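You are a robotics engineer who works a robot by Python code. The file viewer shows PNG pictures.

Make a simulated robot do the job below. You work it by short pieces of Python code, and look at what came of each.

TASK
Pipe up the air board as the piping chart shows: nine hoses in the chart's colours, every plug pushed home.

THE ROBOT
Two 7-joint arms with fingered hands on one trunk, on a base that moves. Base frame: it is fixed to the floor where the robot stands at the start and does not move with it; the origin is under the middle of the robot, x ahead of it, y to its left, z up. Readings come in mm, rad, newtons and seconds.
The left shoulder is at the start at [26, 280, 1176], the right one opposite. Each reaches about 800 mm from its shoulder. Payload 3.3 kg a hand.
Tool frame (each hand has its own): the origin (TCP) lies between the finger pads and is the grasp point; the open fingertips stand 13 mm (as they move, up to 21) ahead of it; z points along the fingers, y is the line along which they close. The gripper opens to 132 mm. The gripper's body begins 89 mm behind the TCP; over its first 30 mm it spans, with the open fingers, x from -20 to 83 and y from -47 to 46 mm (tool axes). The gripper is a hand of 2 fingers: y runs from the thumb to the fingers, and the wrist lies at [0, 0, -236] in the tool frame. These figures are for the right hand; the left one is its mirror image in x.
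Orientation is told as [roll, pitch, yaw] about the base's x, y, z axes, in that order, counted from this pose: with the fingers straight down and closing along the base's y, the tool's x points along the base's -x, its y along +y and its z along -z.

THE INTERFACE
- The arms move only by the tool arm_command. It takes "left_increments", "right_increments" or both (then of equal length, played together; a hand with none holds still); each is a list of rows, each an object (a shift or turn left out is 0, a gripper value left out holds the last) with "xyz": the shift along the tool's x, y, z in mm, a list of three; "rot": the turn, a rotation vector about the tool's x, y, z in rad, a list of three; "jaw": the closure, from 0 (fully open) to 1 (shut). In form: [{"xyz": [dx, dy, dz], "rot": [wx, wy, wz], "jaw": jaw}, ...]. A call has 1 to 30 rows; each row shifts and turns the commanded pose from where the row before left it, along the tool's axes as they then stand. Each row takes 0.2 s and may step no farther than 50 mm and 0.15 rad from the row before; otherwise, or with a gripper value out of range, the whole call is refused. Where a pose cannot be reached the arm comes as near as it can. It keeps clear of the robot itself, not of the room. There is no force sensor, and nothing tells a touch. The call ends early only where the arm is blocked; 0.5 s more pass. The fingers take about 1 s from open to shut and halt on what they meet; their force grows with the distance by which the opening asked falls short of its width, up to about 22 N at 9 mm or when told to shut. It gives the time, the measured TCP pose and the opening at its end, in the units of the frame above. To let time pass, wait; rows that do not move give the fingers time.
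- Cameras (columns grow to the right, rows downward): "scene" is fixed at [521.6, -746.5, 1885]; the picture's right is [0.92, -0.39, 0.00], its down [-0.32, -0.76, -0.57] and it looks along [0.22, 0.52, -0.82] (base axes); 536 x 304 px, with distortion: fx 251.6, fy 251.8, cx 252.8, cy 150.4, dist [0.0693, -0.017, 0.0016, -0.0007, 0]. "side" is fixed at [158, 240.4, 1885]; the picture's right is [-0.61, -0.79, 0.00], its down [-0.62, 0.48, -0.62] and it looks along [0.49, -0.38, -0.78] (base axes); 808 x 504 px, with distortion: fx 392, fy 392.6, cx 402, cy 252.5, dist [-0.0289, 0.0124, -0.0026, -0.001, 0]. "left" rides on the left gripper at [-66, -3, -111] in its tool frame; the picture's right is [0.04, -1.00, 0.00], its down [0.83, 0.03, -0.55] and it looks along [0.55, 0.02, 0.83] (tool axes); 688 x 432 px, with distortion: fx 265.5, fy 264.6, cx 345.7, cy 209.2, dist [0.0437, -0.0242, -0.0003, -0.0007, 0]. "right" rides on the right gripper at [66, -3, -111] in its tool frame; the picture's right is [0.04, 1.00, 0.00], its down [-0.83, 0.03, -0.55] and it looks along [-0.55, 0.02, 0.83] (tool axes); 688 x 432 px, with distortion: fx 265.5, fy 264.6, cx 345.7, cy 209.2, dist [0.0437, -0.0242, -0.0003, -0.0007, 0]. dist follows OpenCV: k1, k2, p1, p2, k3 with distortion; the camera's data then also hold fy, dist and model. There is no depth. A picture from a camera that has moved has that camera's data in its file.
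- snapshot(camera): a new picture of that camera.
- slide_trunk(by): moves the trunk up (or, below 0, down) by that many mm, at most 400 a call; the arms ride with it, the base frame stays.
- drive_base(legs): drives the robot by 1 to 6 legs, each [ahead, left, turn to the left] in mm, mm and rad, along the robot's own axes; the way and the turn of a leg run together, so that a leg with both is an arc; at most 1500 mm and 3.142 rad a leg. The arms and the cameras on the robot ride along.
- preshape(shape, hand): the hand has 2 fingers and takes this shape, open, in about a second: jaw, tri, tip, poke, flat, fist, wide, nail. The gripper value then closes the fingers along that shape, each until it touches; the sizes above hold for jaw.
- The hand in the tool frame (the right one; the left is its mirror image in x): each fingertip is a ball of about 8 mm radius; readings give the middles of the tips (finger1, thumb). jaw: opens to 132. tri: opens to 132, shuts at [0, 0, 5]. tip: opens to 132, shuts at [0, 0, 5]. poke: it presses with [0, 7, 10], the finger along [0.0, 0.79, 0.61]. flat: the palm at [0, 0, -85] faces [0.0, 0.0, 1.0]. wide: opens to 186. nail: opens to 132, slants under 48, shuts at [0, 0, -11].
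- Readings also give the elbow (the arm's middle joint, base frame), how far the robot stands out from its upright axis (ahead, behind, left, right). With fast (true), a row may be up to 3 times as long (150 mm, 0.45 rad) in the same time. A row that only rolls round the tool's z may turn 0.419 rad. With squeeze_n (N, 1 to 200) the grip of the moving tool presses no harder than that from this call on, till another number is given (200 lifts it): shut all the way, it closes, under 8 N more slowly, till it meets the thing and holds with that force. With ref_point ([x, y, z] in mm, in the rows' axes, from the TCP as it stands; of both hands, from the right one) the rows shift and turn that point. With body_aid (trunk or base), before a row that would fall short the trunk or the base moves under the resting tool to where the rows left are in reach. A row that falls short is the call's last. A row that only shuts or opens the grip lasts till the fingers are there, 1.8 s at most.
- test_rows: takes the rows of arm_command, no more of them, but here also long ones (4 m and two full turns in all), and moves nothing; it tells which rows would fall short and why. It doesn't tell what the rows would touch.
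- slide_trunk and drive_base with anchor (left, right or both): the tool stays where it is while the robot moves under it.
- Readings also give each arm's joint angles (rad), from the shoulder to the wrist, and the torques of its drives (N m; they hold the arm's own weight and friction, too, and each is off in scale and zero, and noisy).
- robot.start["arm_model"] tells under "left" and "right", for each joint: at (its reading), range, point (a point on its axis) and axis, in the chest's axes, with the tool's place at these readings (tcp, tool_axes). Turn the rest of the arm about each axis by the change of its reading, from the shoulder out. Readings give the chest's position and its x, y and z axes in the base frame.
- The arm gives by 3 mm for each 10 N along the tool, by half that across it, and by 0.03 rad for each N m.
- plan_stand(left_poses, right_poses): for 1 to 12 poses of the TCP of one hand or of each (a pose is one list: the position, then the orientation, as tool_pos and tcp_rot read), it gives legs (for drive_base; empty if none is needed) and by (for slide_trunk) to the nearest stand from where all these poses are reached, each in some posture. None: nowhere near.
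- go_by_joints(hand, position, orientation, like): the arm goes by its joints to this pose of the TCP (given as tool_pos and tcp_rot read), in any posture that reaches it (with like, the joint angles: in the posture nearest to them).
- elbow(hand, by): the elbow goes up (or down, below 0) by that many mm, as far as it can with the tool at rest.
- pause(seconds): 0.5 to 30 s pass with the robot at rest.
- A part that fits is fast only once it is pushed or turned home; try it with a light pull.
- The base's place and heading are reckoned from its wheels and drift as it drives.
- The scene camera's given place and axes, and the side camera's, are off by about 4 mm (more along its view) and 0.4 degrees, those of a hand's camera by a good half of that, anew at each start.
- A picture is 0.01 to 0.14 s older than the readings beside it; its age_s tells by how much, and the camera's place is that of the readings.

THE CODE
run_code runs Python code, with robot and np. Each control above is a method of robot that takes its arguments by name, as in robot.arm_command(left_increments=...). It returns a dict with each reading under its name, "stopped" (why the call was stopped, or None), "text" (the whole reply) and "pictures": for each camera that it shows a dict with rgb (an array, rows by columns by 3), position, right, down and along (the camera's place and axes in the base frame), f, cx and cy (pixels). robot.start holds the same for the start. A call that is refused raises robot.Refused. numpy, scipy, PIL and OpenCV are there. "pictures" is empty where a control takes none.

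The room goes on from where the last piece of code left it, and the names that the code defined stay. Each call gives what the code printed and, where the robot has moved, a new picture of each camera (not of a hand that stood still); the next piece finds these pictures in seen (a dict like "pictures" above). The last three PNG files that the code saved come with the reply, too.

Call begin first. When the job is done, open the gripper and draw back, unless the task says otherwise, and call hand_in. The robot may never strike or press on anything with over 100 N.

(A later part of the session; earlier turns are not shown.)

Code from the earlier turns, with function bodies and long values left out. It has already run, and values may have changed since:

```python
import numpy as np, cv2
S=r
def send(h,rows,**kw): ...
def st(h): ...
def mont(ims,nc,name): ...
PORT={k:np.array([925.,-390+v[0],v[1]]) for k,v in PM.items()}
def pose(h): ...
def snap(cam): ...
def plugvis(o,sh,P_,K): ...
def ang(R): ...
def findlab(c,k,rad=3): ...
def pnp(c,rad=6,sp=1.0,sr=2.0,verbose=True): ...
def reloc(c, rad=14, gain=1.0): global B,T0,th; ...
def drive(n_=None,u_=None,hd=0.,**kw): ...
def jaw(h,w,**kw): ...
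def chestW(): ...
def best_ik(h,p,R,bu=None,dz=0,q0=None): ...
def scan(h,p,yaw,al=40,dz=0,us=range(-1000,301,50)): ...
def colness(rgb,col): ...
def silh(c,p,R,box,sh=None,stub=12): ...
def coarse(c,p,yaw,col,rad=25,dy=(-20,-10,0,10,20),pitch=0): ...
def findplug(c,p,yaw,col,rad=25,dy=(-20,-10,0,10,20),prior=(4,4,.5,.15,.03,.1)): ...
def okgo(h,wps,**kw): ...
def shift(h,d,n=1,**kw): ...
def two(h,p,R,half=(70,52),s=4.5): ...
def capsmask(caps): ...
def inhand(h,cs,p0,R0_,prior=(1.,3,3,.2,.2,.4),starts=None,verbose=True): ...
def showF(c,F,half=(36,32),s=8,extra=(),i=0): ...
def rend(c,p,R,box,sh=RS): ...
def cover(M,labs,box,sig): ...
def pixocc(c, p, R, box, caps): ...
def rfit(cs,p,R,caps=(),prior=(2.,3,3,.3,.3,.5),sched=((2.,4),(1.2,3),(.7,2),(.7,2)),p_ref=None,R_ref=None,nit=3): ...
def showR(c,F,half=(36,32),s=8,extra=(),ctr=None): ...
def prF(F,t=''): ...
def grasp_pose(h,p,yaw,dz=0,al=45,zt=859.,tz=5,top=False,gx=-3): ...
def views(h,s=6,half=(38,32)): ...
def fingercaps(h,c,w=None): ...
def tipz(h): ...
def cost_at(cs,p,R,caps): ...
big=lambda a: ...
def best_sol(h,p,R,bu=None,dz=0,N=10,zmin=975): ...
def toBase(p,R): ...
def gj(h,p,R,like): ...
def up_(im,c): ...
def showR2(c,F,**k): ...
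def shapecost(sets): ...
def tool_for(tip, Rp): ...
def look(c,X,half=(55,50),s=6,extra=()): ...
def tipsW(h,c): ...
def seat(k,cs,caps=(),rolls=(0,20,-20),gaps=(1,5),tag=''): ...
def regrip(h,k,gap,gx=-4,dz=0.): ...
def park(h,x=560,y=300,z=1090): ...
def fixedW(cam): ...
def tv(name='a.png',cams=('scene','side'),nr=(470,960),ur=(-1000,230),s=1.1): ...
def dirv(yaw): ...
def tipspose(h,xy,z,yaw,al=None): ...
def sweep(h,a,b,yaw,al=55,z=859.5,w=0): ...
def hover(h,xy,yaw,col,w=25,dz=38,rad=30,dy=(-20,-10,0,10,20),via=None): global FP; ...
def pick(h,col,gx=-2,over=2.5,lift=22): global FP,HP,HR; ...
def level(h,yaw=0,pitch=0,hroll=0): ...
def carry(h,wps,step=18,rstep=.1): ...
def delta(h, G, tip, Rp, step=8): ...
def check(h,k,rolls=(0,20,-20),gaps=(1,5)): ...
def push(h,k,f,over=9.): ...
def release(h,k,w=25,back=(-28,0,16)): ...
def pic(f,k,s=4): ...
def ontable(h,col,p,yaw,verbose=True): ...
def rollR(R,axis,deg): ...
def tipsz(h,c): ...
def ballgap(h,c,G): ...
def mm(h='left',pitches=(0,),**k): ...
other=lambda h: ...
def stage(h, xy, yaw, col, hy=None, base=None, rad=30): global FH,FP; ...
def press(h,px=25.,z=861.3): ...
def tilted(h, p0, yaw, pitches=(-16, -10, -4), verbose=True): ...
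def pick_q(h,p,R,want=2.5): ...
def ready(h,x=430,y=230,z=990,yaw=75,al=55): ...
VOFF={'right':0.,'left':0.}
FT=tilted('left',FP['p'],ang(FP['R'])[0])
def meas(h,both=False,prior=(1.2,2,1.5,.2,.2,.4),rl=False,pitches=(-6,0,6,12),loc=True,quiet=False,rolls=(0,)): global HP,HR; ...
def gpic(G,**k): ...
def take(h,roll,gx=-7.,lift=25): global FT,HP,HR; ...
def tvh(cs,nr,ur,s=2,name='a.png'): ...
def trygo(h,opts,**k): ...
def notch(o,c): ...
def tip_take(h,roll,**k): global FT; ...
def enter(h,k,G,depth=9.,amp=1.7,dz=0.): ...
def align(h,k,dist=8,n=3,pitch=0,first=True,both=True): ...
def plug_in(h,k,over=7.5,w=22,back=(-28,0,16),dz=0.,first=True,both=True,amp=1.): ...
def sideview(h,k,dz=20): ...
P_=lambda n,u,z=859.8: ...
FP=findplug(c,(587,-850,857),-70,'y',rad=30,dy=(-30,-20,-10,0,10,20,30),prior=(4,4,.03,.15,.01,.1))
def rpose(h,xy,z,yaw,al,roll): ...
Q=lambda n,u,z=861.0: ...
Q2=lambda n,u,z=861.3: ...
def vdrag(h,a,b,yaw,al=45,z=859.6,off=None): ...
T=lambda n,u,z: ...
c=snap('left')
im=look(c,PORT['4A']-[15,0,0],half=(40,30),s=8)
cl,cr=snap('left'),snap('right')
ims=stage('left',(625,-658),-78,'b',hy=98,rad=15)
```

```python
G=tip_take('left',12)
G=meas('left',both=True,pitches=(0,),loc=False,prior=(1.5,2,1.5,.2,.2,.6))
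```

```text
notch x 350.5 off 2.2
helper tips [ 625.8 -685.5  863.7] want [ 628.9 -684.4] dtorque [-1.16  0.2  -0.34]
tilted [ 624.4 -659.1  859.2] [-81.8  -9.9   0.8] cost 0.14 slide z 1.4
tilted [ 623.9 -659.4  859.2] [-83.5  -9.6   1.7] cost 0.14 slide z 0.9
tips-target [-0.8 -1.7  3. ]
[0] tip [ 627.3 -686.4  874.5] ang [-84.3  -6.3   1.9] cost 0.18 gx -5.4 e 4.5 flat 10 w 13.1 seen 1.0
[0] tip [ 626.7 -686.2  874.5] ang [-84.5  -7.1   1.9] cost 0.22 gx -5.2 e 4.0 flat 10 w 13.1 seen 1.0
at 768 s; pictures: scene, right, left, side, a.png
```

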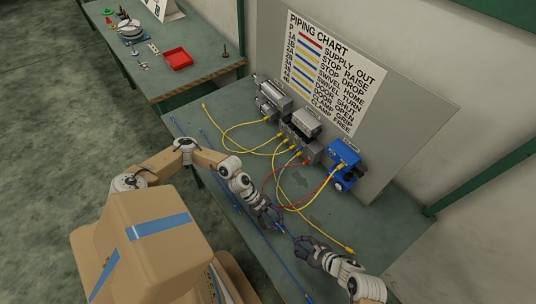

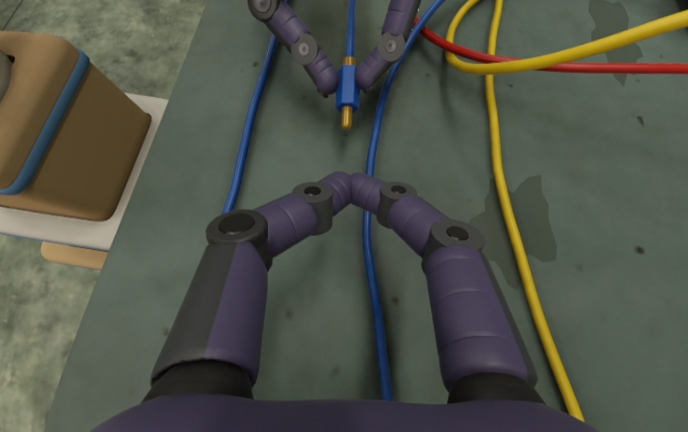

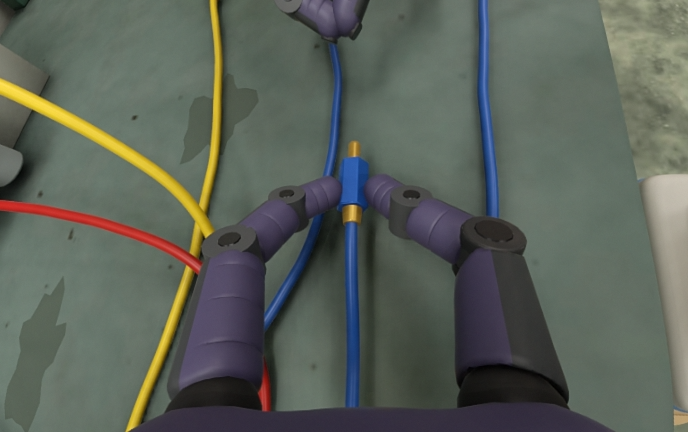

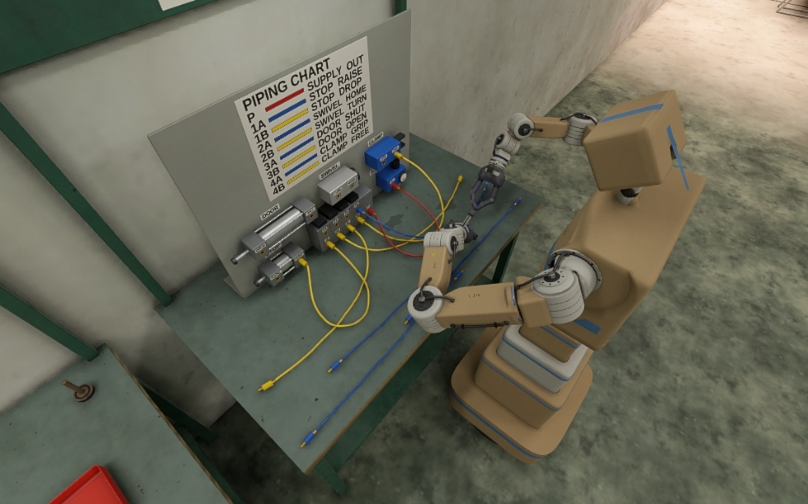

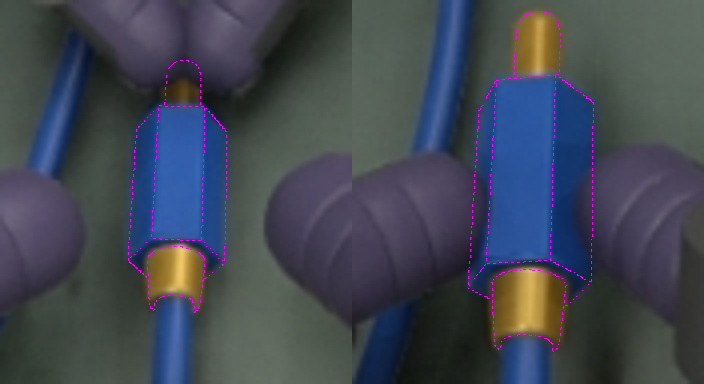

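```python
open('lib14.py','w').write('''
def press(h,px=25.,z=861.3):
    o=other(h);yw=ang(FH['R'])[0];tg=FH['p']+px*dirv(yw);tg[2]=873;R=pose(o)[1];d=tg-tipsW(o,FH['c'])-VOFF[o]*R[:,1]
    rows=[[d[0]/2,d[1]/2,d[2]/4]]*2+[[0,0,d[2]/2]]+[[0,0,(z-873)/4]]*4
    t0=np.array(S[o+'_joint torques']);send(o,[{'xyz':list(map(float,R.T@np.array(v)))} for v in rows])
    c=snap(o);t=tipsW(o,c);print('helper tips',t.round(1),'want',tg.round(1)[:2],'dtorque',(np.array(S[o+'_joint torques'])-t0)[[0,3,5]]);return c
def tip_take(h,roll,**k):
    global FT
    notch(other(h),FH['c']);c2=press(h);FT=tilted(h,FP['p'],ang(FP['R'])[0]);o=other(h)
    for i in range(2):
        pt=ang(FT['R'])[1]
        if pt<-14: break
        shift(o,[0,0,-min(2.5,(pt+17.5)*.28)],1);FT=tilted(h,FP['p'],ang(FT['R'])[0],pitches=(-16,-11))
    ims=[showR2(FT['c'],dict(FT,p=FT['raw']),s=4,half=(44,48))]
    try:
        if ang(FT['R'])[1]>-12: print('not tipped');return None
        take(h,roll,**k);G=meas(h,both=True,pitches=(0,),loc=False,prior=(1.5,2,1.5,.2,.2,.6));ims.append(gpic(G));ims.append(showR2(G['cs'][1],G,s=4,half=(44,48)));return G
    finally: mont(ims,3,'a.png')
def putdown(h,G,d=(0,0)):
    shift(h,[d[0],d[1],0],3);shift(h,[0,0,858.5-G['p'][2]],4);jaw(h,22);yw=ang(G['R'])[0];shift(h,np.array([0,0,38.])-18*dirv(yw),3)
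''');exec(compile(open('lib14.py').read(),'lib14.py','exec'))
putdown('left',G,(-20,5))
ims=stage('left',(605,-653),-84,'b',hy=95,rad=15); mont(ims,2,'a.png')
```

```text
plug sc 0.97 [ 603.3 -652.4  857. ] [-86.   -0.    1.2] med 0.18 inl 81/99
plug sc 0.96 [ 604.8 -654.2  857. ] [-86.3   0.    4. ] med 0.21 inl 63/84
left p [ 605.4 -628.4  903.5] yaw -83.9 alpha 52.1 roll 0.2 w 22.7 q [ 1.11  0.62 -1.2   1.82 -0.89  0.01  2.66] elb [ 462. -221. 1074.]
right p [ 607.9 -711.4  899.9] yaw 93.1 alpha 49.7 roll -0.1 w 0.0 q [ 1.19  0.64 -1.23  1.67 -1.    0.23  2.48] elb [  465. -1082.  1093.]
at 776 s; pictures: scene, right, left, side, a.png
```

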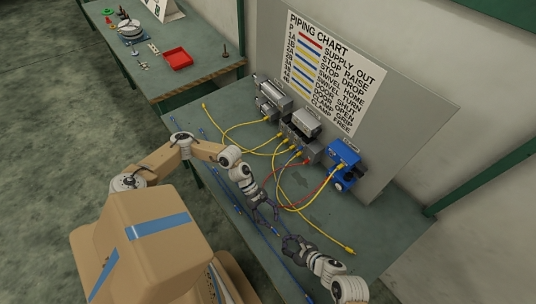

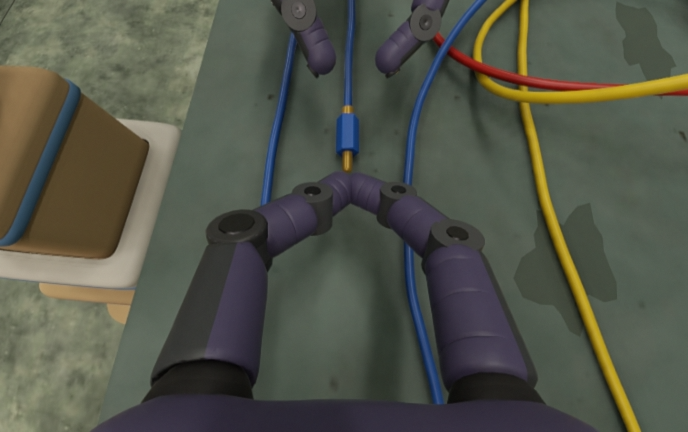

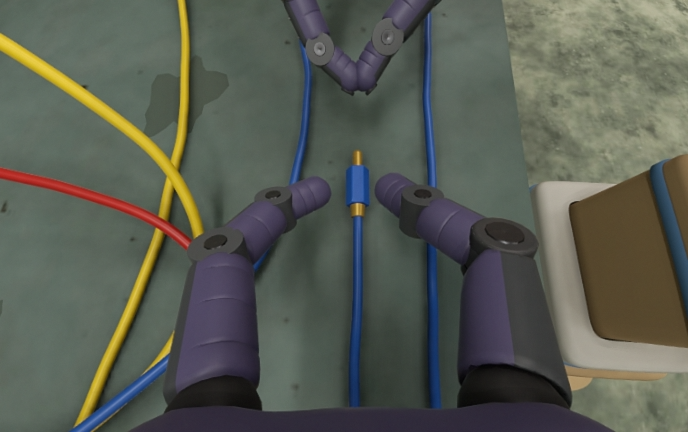

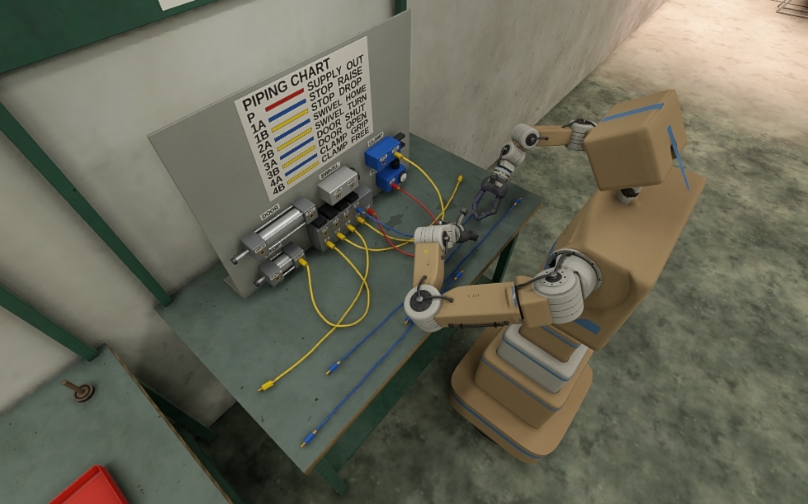

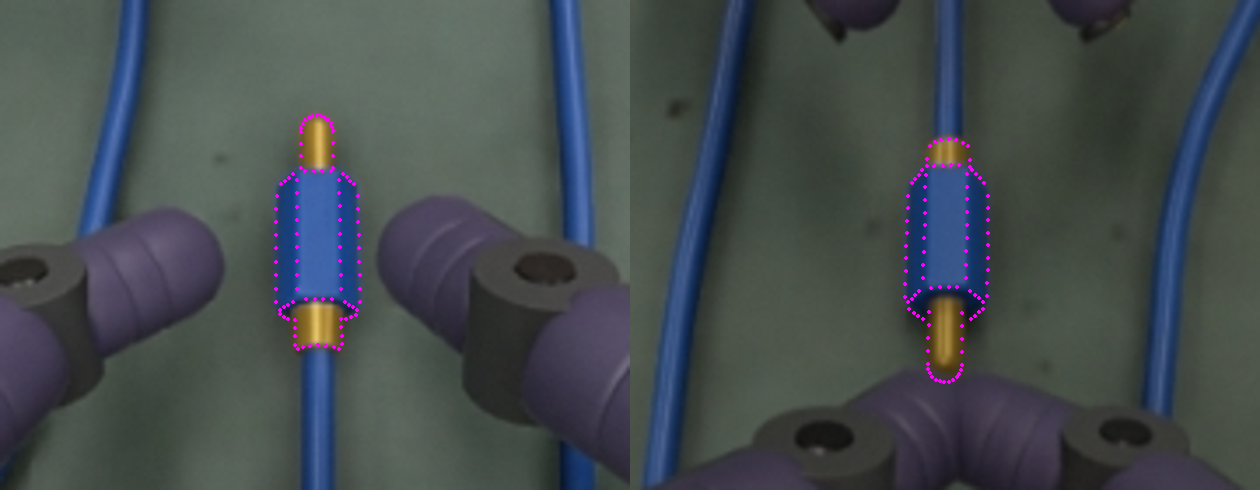

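```python
G=tip_take('left',-12)
```

```text
notch x 349.0 off 1.5
helper tips [ 605.1 -678.8  862.2] want [ 606.4 -679.2] dtorque [-1.98 -0.05 -0.54]
tilted [ 603.5 -653.5  860.3] [-87.2 -15.4   0.9] cost 0.12 slide z 2.1
tilted [ 603.3 -653.2  860.5] [-87.  -16.1   1.3] cost 0.14 slide z 2.2
tips-target [1.7 0.2 0.8]
[0] tip [ 603.7 -682.4  881.1] ang [-88.1  -5.9   9.8] cost 0.20 gx -8.1 e 2.9 flat -22 w 12.2 seen 1.0
[0] tip [ 604.2 -681.5  881.8] ang [-88.1  -7.3  10.6] cost 0.19 gx -7.2 e 1.3 flat -23 w 12.2 seen 1.0
at 784 s; pictures: scene, right, left, side, a.png
```

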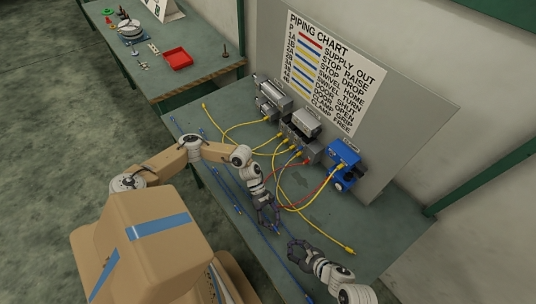

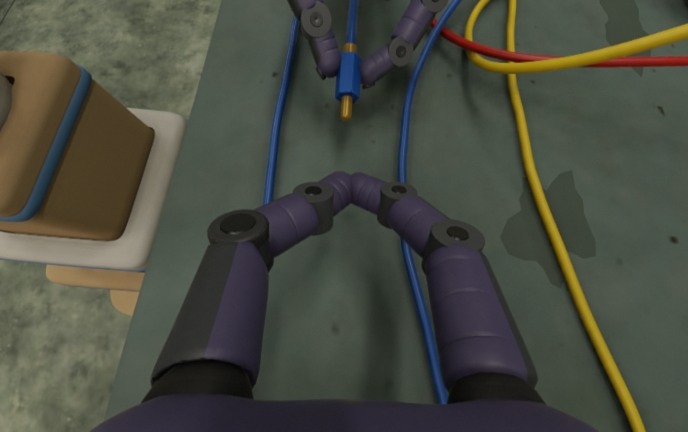

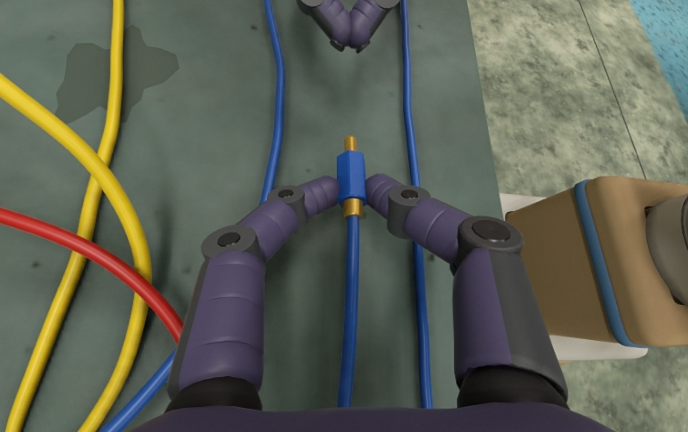

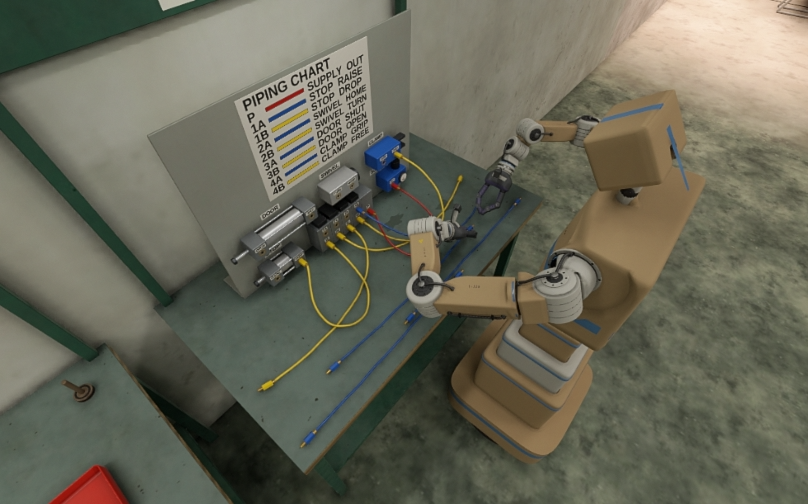

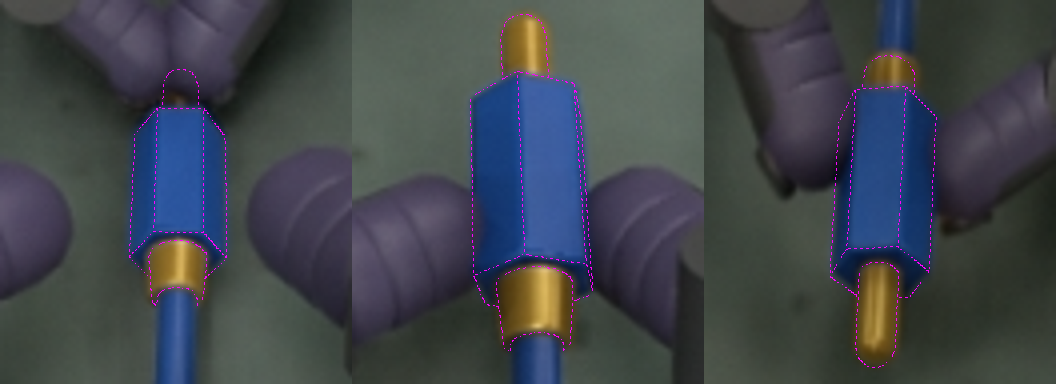

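```python
open('lib15.py','w').write('''
def sideview2(h,k,dz=25,L=((790,165,0,50,75),(780,185,5,50,73),(765,205,10,50,72),(745,230,15,50,70))):
    o=other(h);sg=1 if o=='left' else -1;p=PORT[k]
    opts=[]
    for n_,du,z_,y_,a_ in L:
        g=tipspose(o,(n_,p[1]+sg*du),p[2]+dz+z_,-y_*sg,a_);opts.append([g])
    trygo(o,opts);jaw(o,50);st(o)
''');exec(compile(open('lib15.py').read(),'lib15.py','exec'))
ready('right',390,250,1020)
carry('left',[(620,-630,935,-85),(680,-600,985,-72)])
drive(250,-494)
G=meas('left',pitches=(0,5),loc=False)
carry('left',[(800,-360,990,-30),(845,-294,960,0)])
sideview2('left','1A',dz=25)
G=meas('left',rl=True,pitches=(0,5)); mont([gpic(G)],1,'a.png')
```

```text
right p [ 597.1 -901.  1020.8] yaw 75.1 alpha 55.1 roll 0.0 w 0.0 q [ 1.18  1.32 -0.94  1.98 -0.98  0.54  2.7 ] elb [  326. -1205.  1156.]
left p [ 674.9 -587.1  990. ] yaw -72.6 alpha 59.4 roll -0.2 w 12.2 q [ 1.2   0.73 -1.08  1.8  -0.85  0.08  2.81] elb [ 453. -191. 1105.]
base [ 246.58 -493.52    0.01]
[0] tip [ 728.3 -467.8  988.3] ang [-72.    3.5  21.5] cost 0.25 gx -7.8 e 2.6 flat -22 w 12.2 seen 1.0
left hand would fall short: row 7 (row 7: joint 5, 7 at its end (1 is at the shoulder); short by 12.0 mm and 0.087 rad; another posture of the arm reaches the last pose; with body_aid the robot looks for a place from which the rows are in reach)
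left fingertips at the last pose, as now bent (base frame): [[879.0, -78.0, 961.0], [884.0, -103.0, 961.0]]
Traceback (most recent call last):
  File "code122", line 13, in <module>
    carry('left',[(800,-360,990,-30),(845,-294,960,0)])
    ~~~~~^^^^^^^^^^^^^^^^^^^^^^^^^^^^^^^^^^^^^^^^^^^^^^
RuntimeError: out of reach
at 790 s; pictures: scene, right, left, side
```

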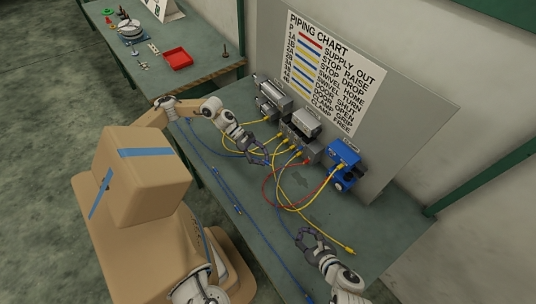

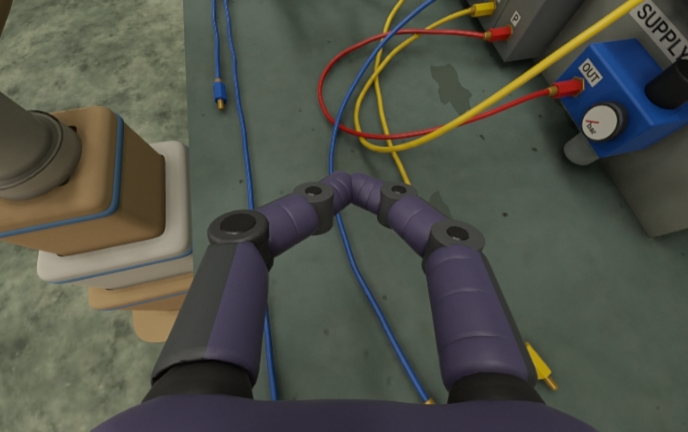

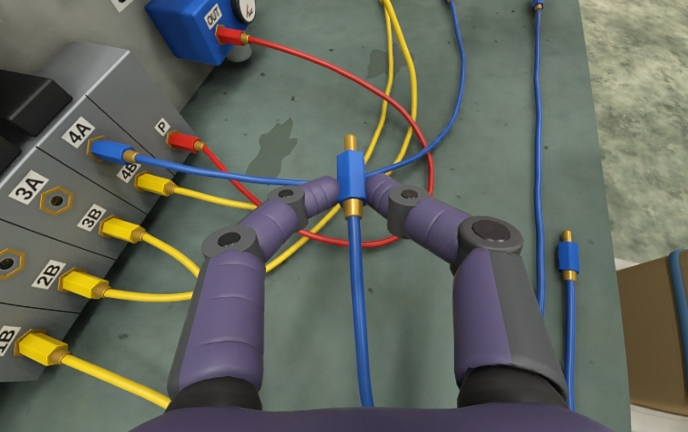

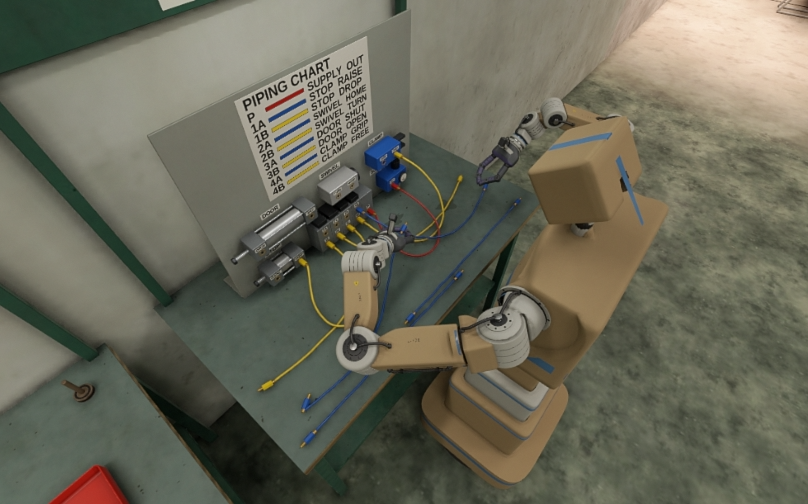

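```python
def trycarry(h,opts):
    for o in opts:
        try: carry(h,o); return
        except RuntimeError as e: print('skip',o)
    raise RuntimeError('none')
trycarry('left',[[(820,-380,972,-35),(850,-294,956,0)],[(835,-400,968,-45),(855,-330,960,-18),(855,-294,952,0)]])
sideview2('left','1A',dz=25)
G=meas('left',rl=True,pitches=(0,5)); mont([gpic(G)],1,'a.png')
```

```text
left p [ 840.3 -292.3  960.9] yaw -0.2 alpha 56.0 roll 0.0 w 11.8 q [ 0.74  0.34 -0.51  1.8  -0.72 -1.33  2.86] elb [ 472. -125.  987.]
right p [ 786.3 -461.8  965.2] yaw 49.9 alpha 74.8 roll -0.1 w 49.7 q [ 0.93  0.43 -1.16  1.69 -0.22 -0.41  2.61] elb [ 499. -863. 1019.]
pnp left 15 d [-0.4  4.1  0.5 -0.1  1.5  0.1] rms 0.05
[15] tip [ 879.7 -288.5  959.1] ang [-0.9  3.8 19.8] cost 0.31 gx -7.2 e 1.3 flat -20 w 11.8 seen 1.0
at 798 s; pictures: scene, right, left, side, a.png
```

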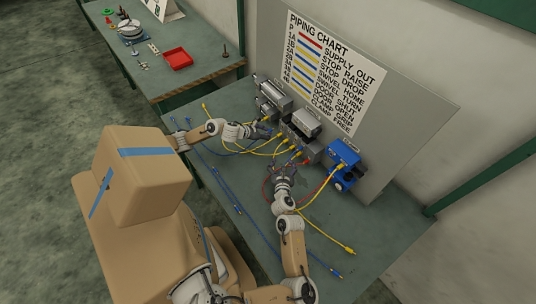

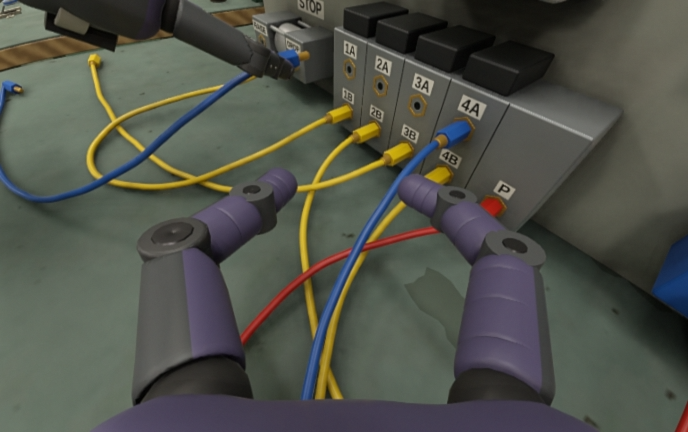

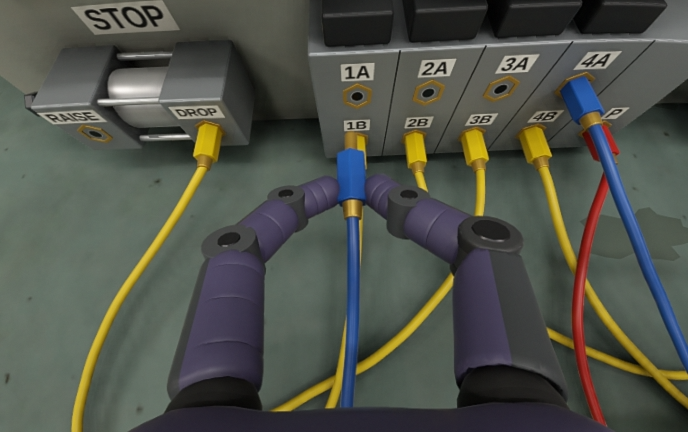

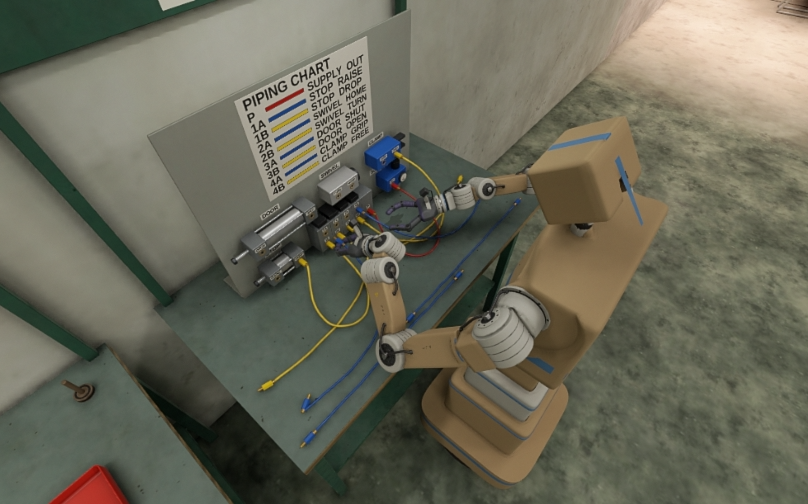

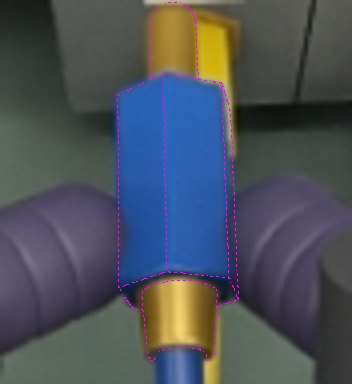

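```python
plug_in('left','1A')
```

```text
pnp left 15 d [ 0.1  0.   0.5 -0.1  1.5  0. ] rms 0.05
[15] tip [ 879.6 -288.5  959.3] ang [-0.9  3.7 19.8] cost 0.31 gx -7.1 e 1.1 flat -20 w 11.8 seen 1.0
[12] tip [ 915.3 -293.   937.3] ang [-0.5 -1.1 22.6] cost 0.24 gx -6.5 e -0.2 flat -23 w 11.8 seen 1.0
[10] 1A gap 9.2 off [0.5 0.1] ang [-1.  -1.  22.2] cost 0.25
    tips-port [-28.5   0.7   0.1] w 12.3
[9] 1A gap 0.1 off [0.3 0.1] ang [-0.9 -1.9 21.1] cost 0.31
    tips-port [-17.3   0.3  -0.2] w 12.7
[13] 1A gap 0.1 off [-0. -0.] ang [-0.3 -1.3 22.5] cost 0.33
    tips-port [-43.3   0.8  16.8] w 23.1
left p [ 878.3 -294.2  956.9] yaw 0.2 alpha 52.3 roll -0.2 w 23.1 q [ 0.8   0.21 -0.46  1.58 -0.51 -1.32  2.56] elb [ 491. -160.  994.]
at 810 s; pictures: scene, left, side, a.png
```

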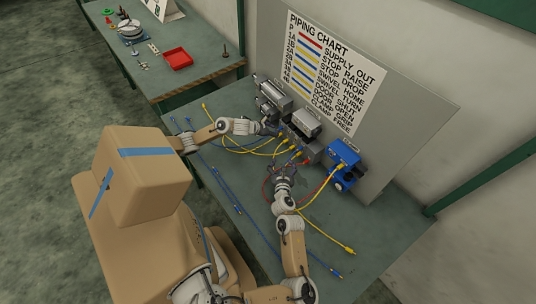

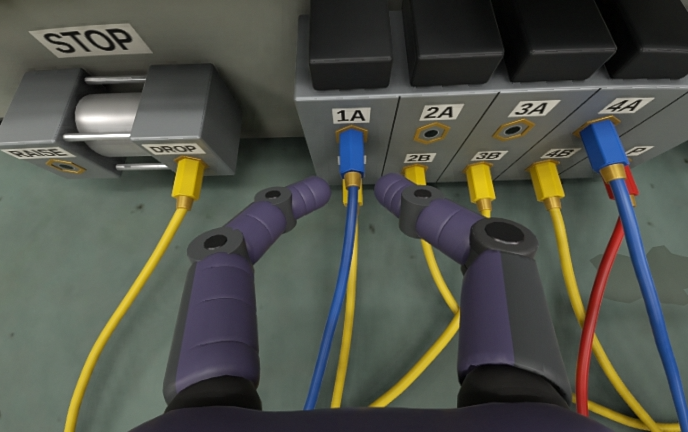

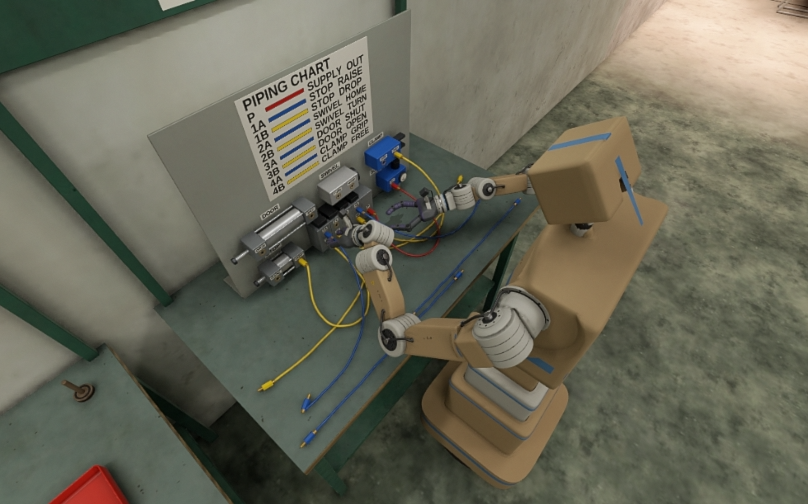

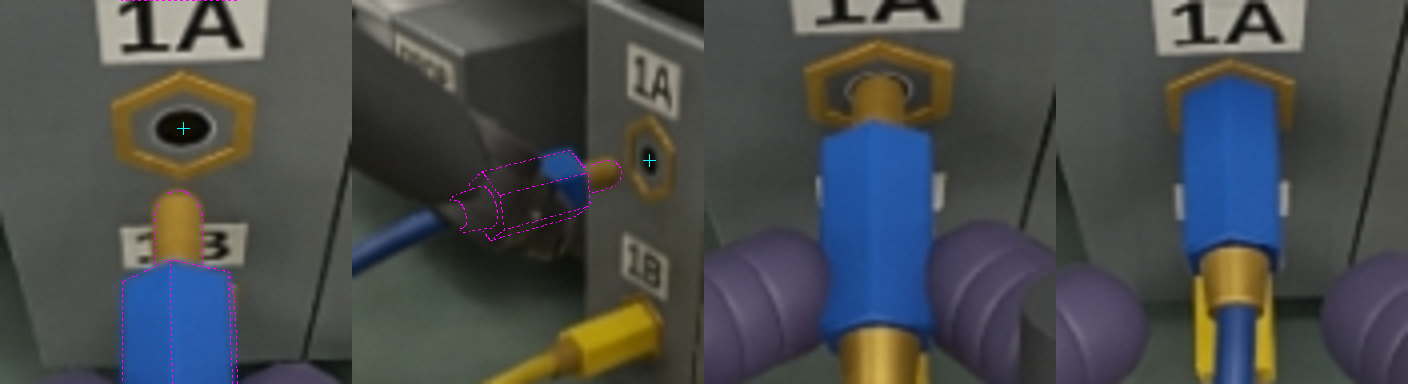

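```python
shift('left',[-30,0,50],2)
c=snap('right');im=look(c,PORT['1A']-[15,0,0],half=(40,30),s=8);mont([im],1,'b.png')
ready('left',400,270,1020); ready('right',400,250,1020)
drive(205,90)
g=tipspose('right',(610,60),925,85,50);trygo('right',[[(g[0]+[0,0,v],g[1]),g] for v in(45,20,0)])
cl,cr=snap('left'),snap('right')
tvh([cl,cr],(480,780),(-100,260),s=2.2)
```

```text
left p [ 649.1 -217.9 1019.8] yaw -74.8 alpha 55.1 roll 0.1 w 23.2 q [ 1.27  1.31 -1.05  1.86 -1.    0.59  2.6 ] elb [ 370.   69. 1166.]
right p [ 648.6 -738.  1019.4] yaw 74.9 alpha 55.5 roll 0.2 w 49.6 q [ 1.2   1.3  -0.98  1.92 -0.98  0.54  2.66] elb [  377. -1044.  1161.]
base [203.48  80.4    0.01]
at 822 s; pictures: scene, right, left, side, b.png, a.png
```

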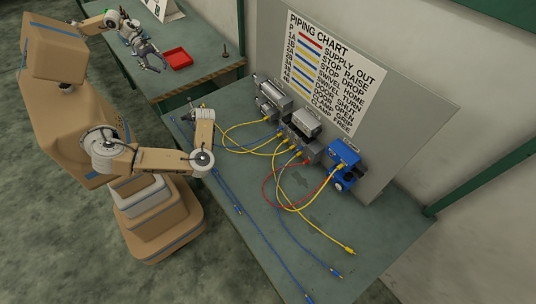

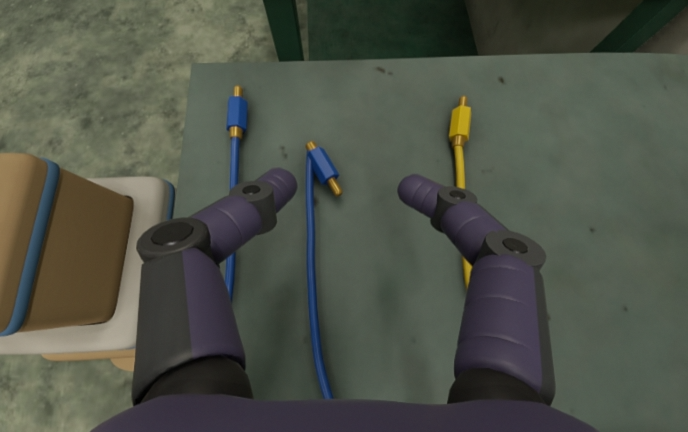

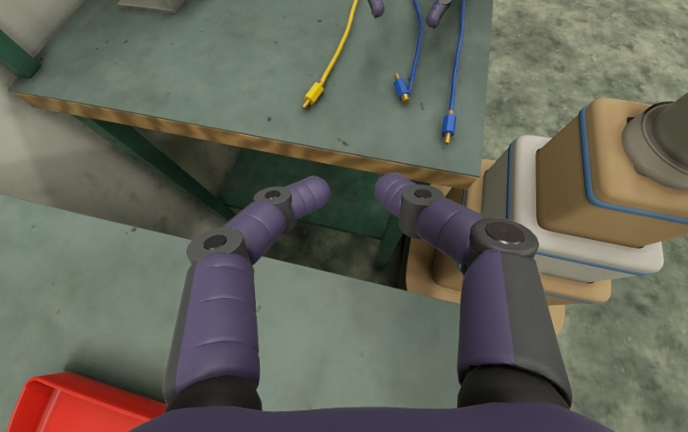

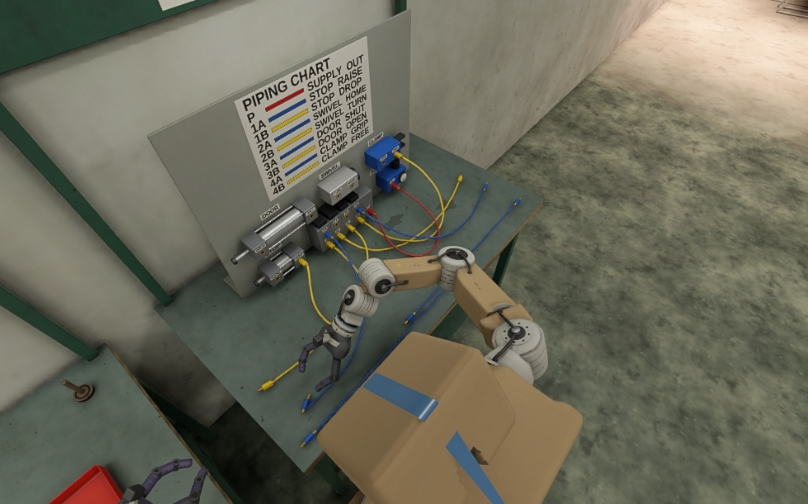

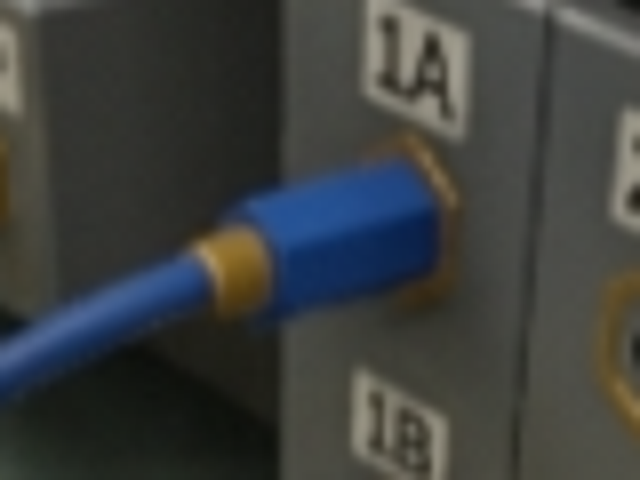

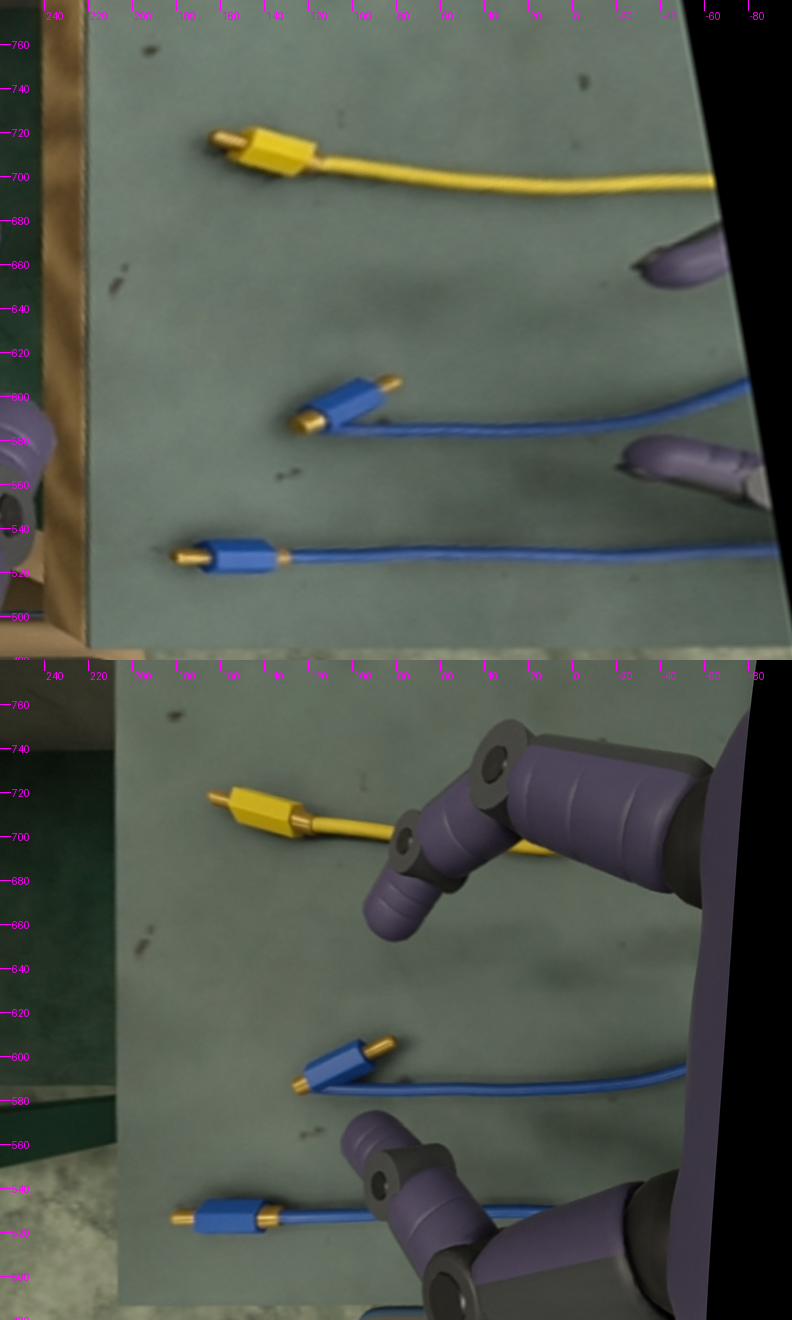

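```python
h='right'
vdrag('right',(584.5,30),(592,-75),90)
okgo(h,[tipspose(h,(600,-20),925,88,50)])
cl,cr=snap('left'),snap('right')
tvh([cl,cr],(480,780),(-350,200),s=2)
```

```text
off [-0.2 -0.3 -0.3]
at 832 s; pictures: scene, right, side, a.png
```

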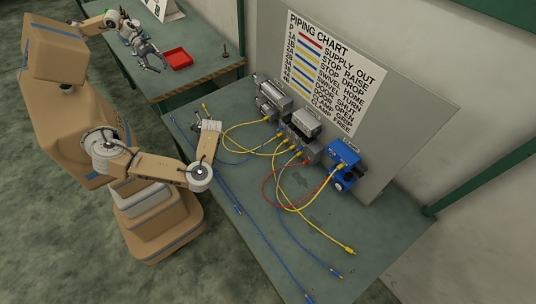

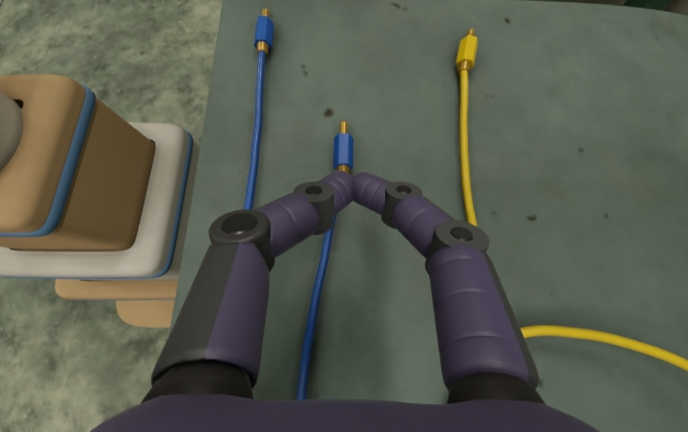

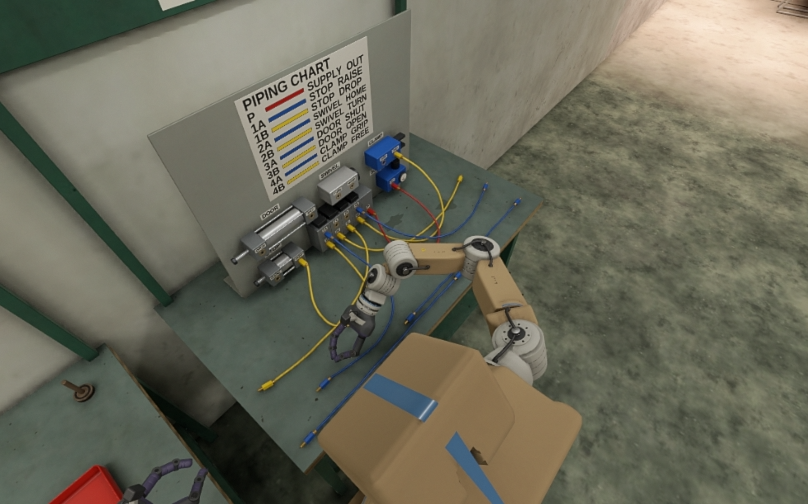

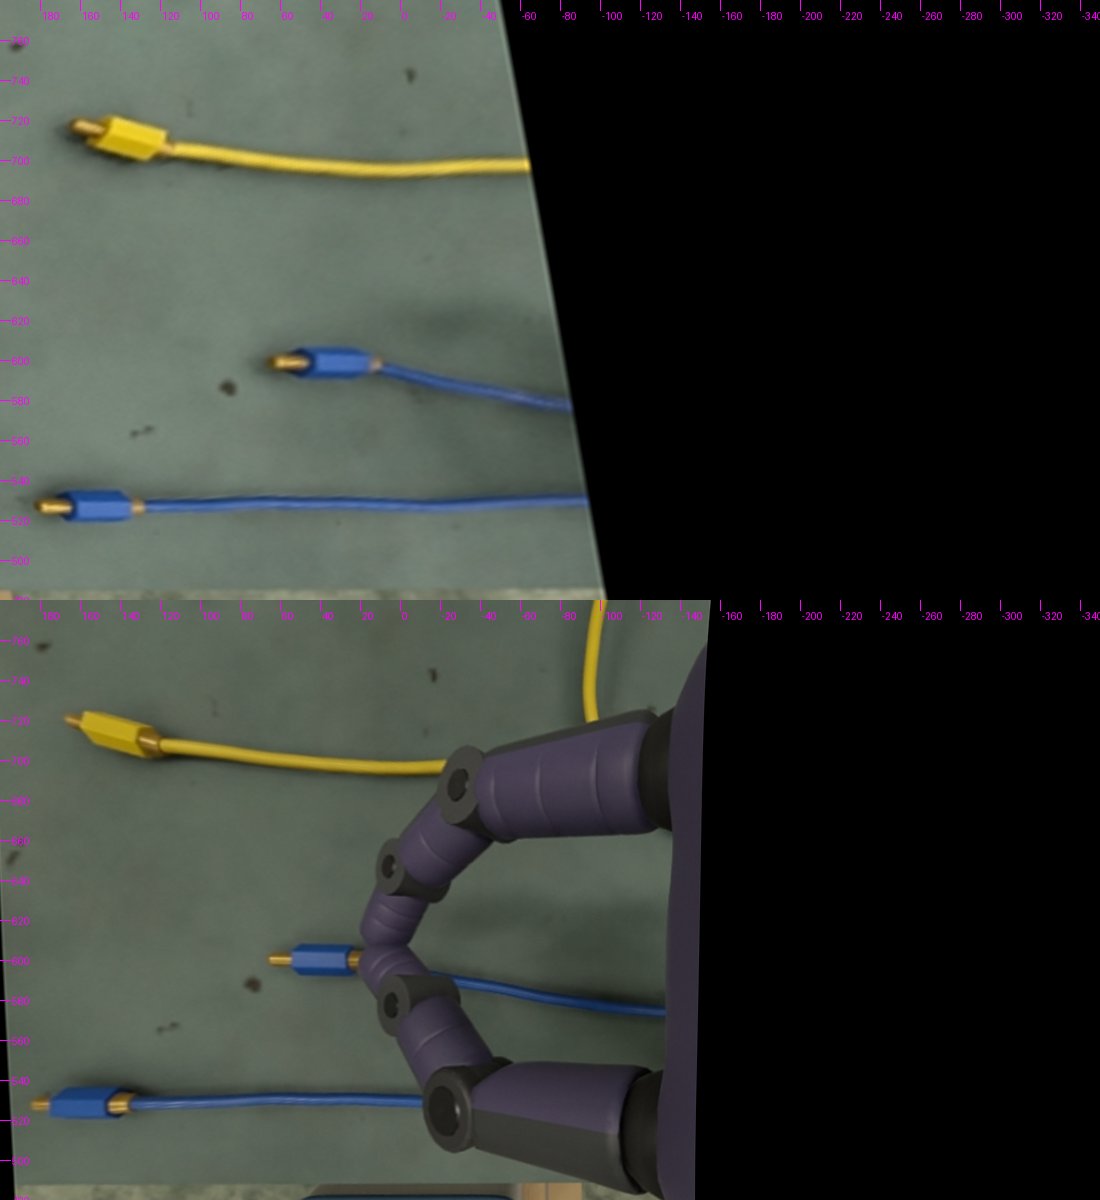

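```python
ims=stage('right',(600,36),90,'b',rad=15); mont(ims,2,'b.png')
G=tip_take('right',12)
```

```text
plug sc 0.93 [599.3  35.7 857. ] [89.6 -0.9  1.8] med 0.20 inl 61/86
plug sc 0.95 [599.5  37.9 857. ] [89.4  0.2  2.3] med 0.25 inl 65/89
right p [600.   10.6 903.7] yaw 89.8 alpha 52.3 roll -0.3 w 22.5 q [ 1.13  0.71 -1.19  1.76 -0.94  0.2   2.53] elb [ 450. -374. 1086.]
left p [598.6  94.  898.2] yaw -90.3 alpha 49.9 roll 0.3 w 0.0 q [ 1.2   0.56 -1.29  1.72 -0.92  0.11  2.6 ] elb [ 473.  486. 1088.]
notch x 347.0 off 2.1
helper tips [598.8  62.2 862.5] want [599.8  62.9] dtorque [-1.6  -1.16 -0.6 ]
tilted [598.9  36.8 860.5] [ 88.4 -16.2  -0.6] cost 0.10 slide z 3.3
tilted [600.3  36.6 860.5] [ 88.4 -16.5  -0.1] cost 0.09 slide z 2.4
tips-target [-1.4 -0.9  0.4]
[0] tip [599.7  66.9 872.8] ang [ 90.5 -12.8 -10.1] cost 0.15 gx -11.3 e 4.9 flat 22 w 11.3 seen 1.0
[0] tip [600.5  64.3 876. ] ang [ 90.7 -14.7 -15.1] cost 0.23 gx -8.1 e 1.1 flat 27 w 11.3 seen 1.0
at 849 s; pictures: scene, right, left, side, b.png, a.png
```

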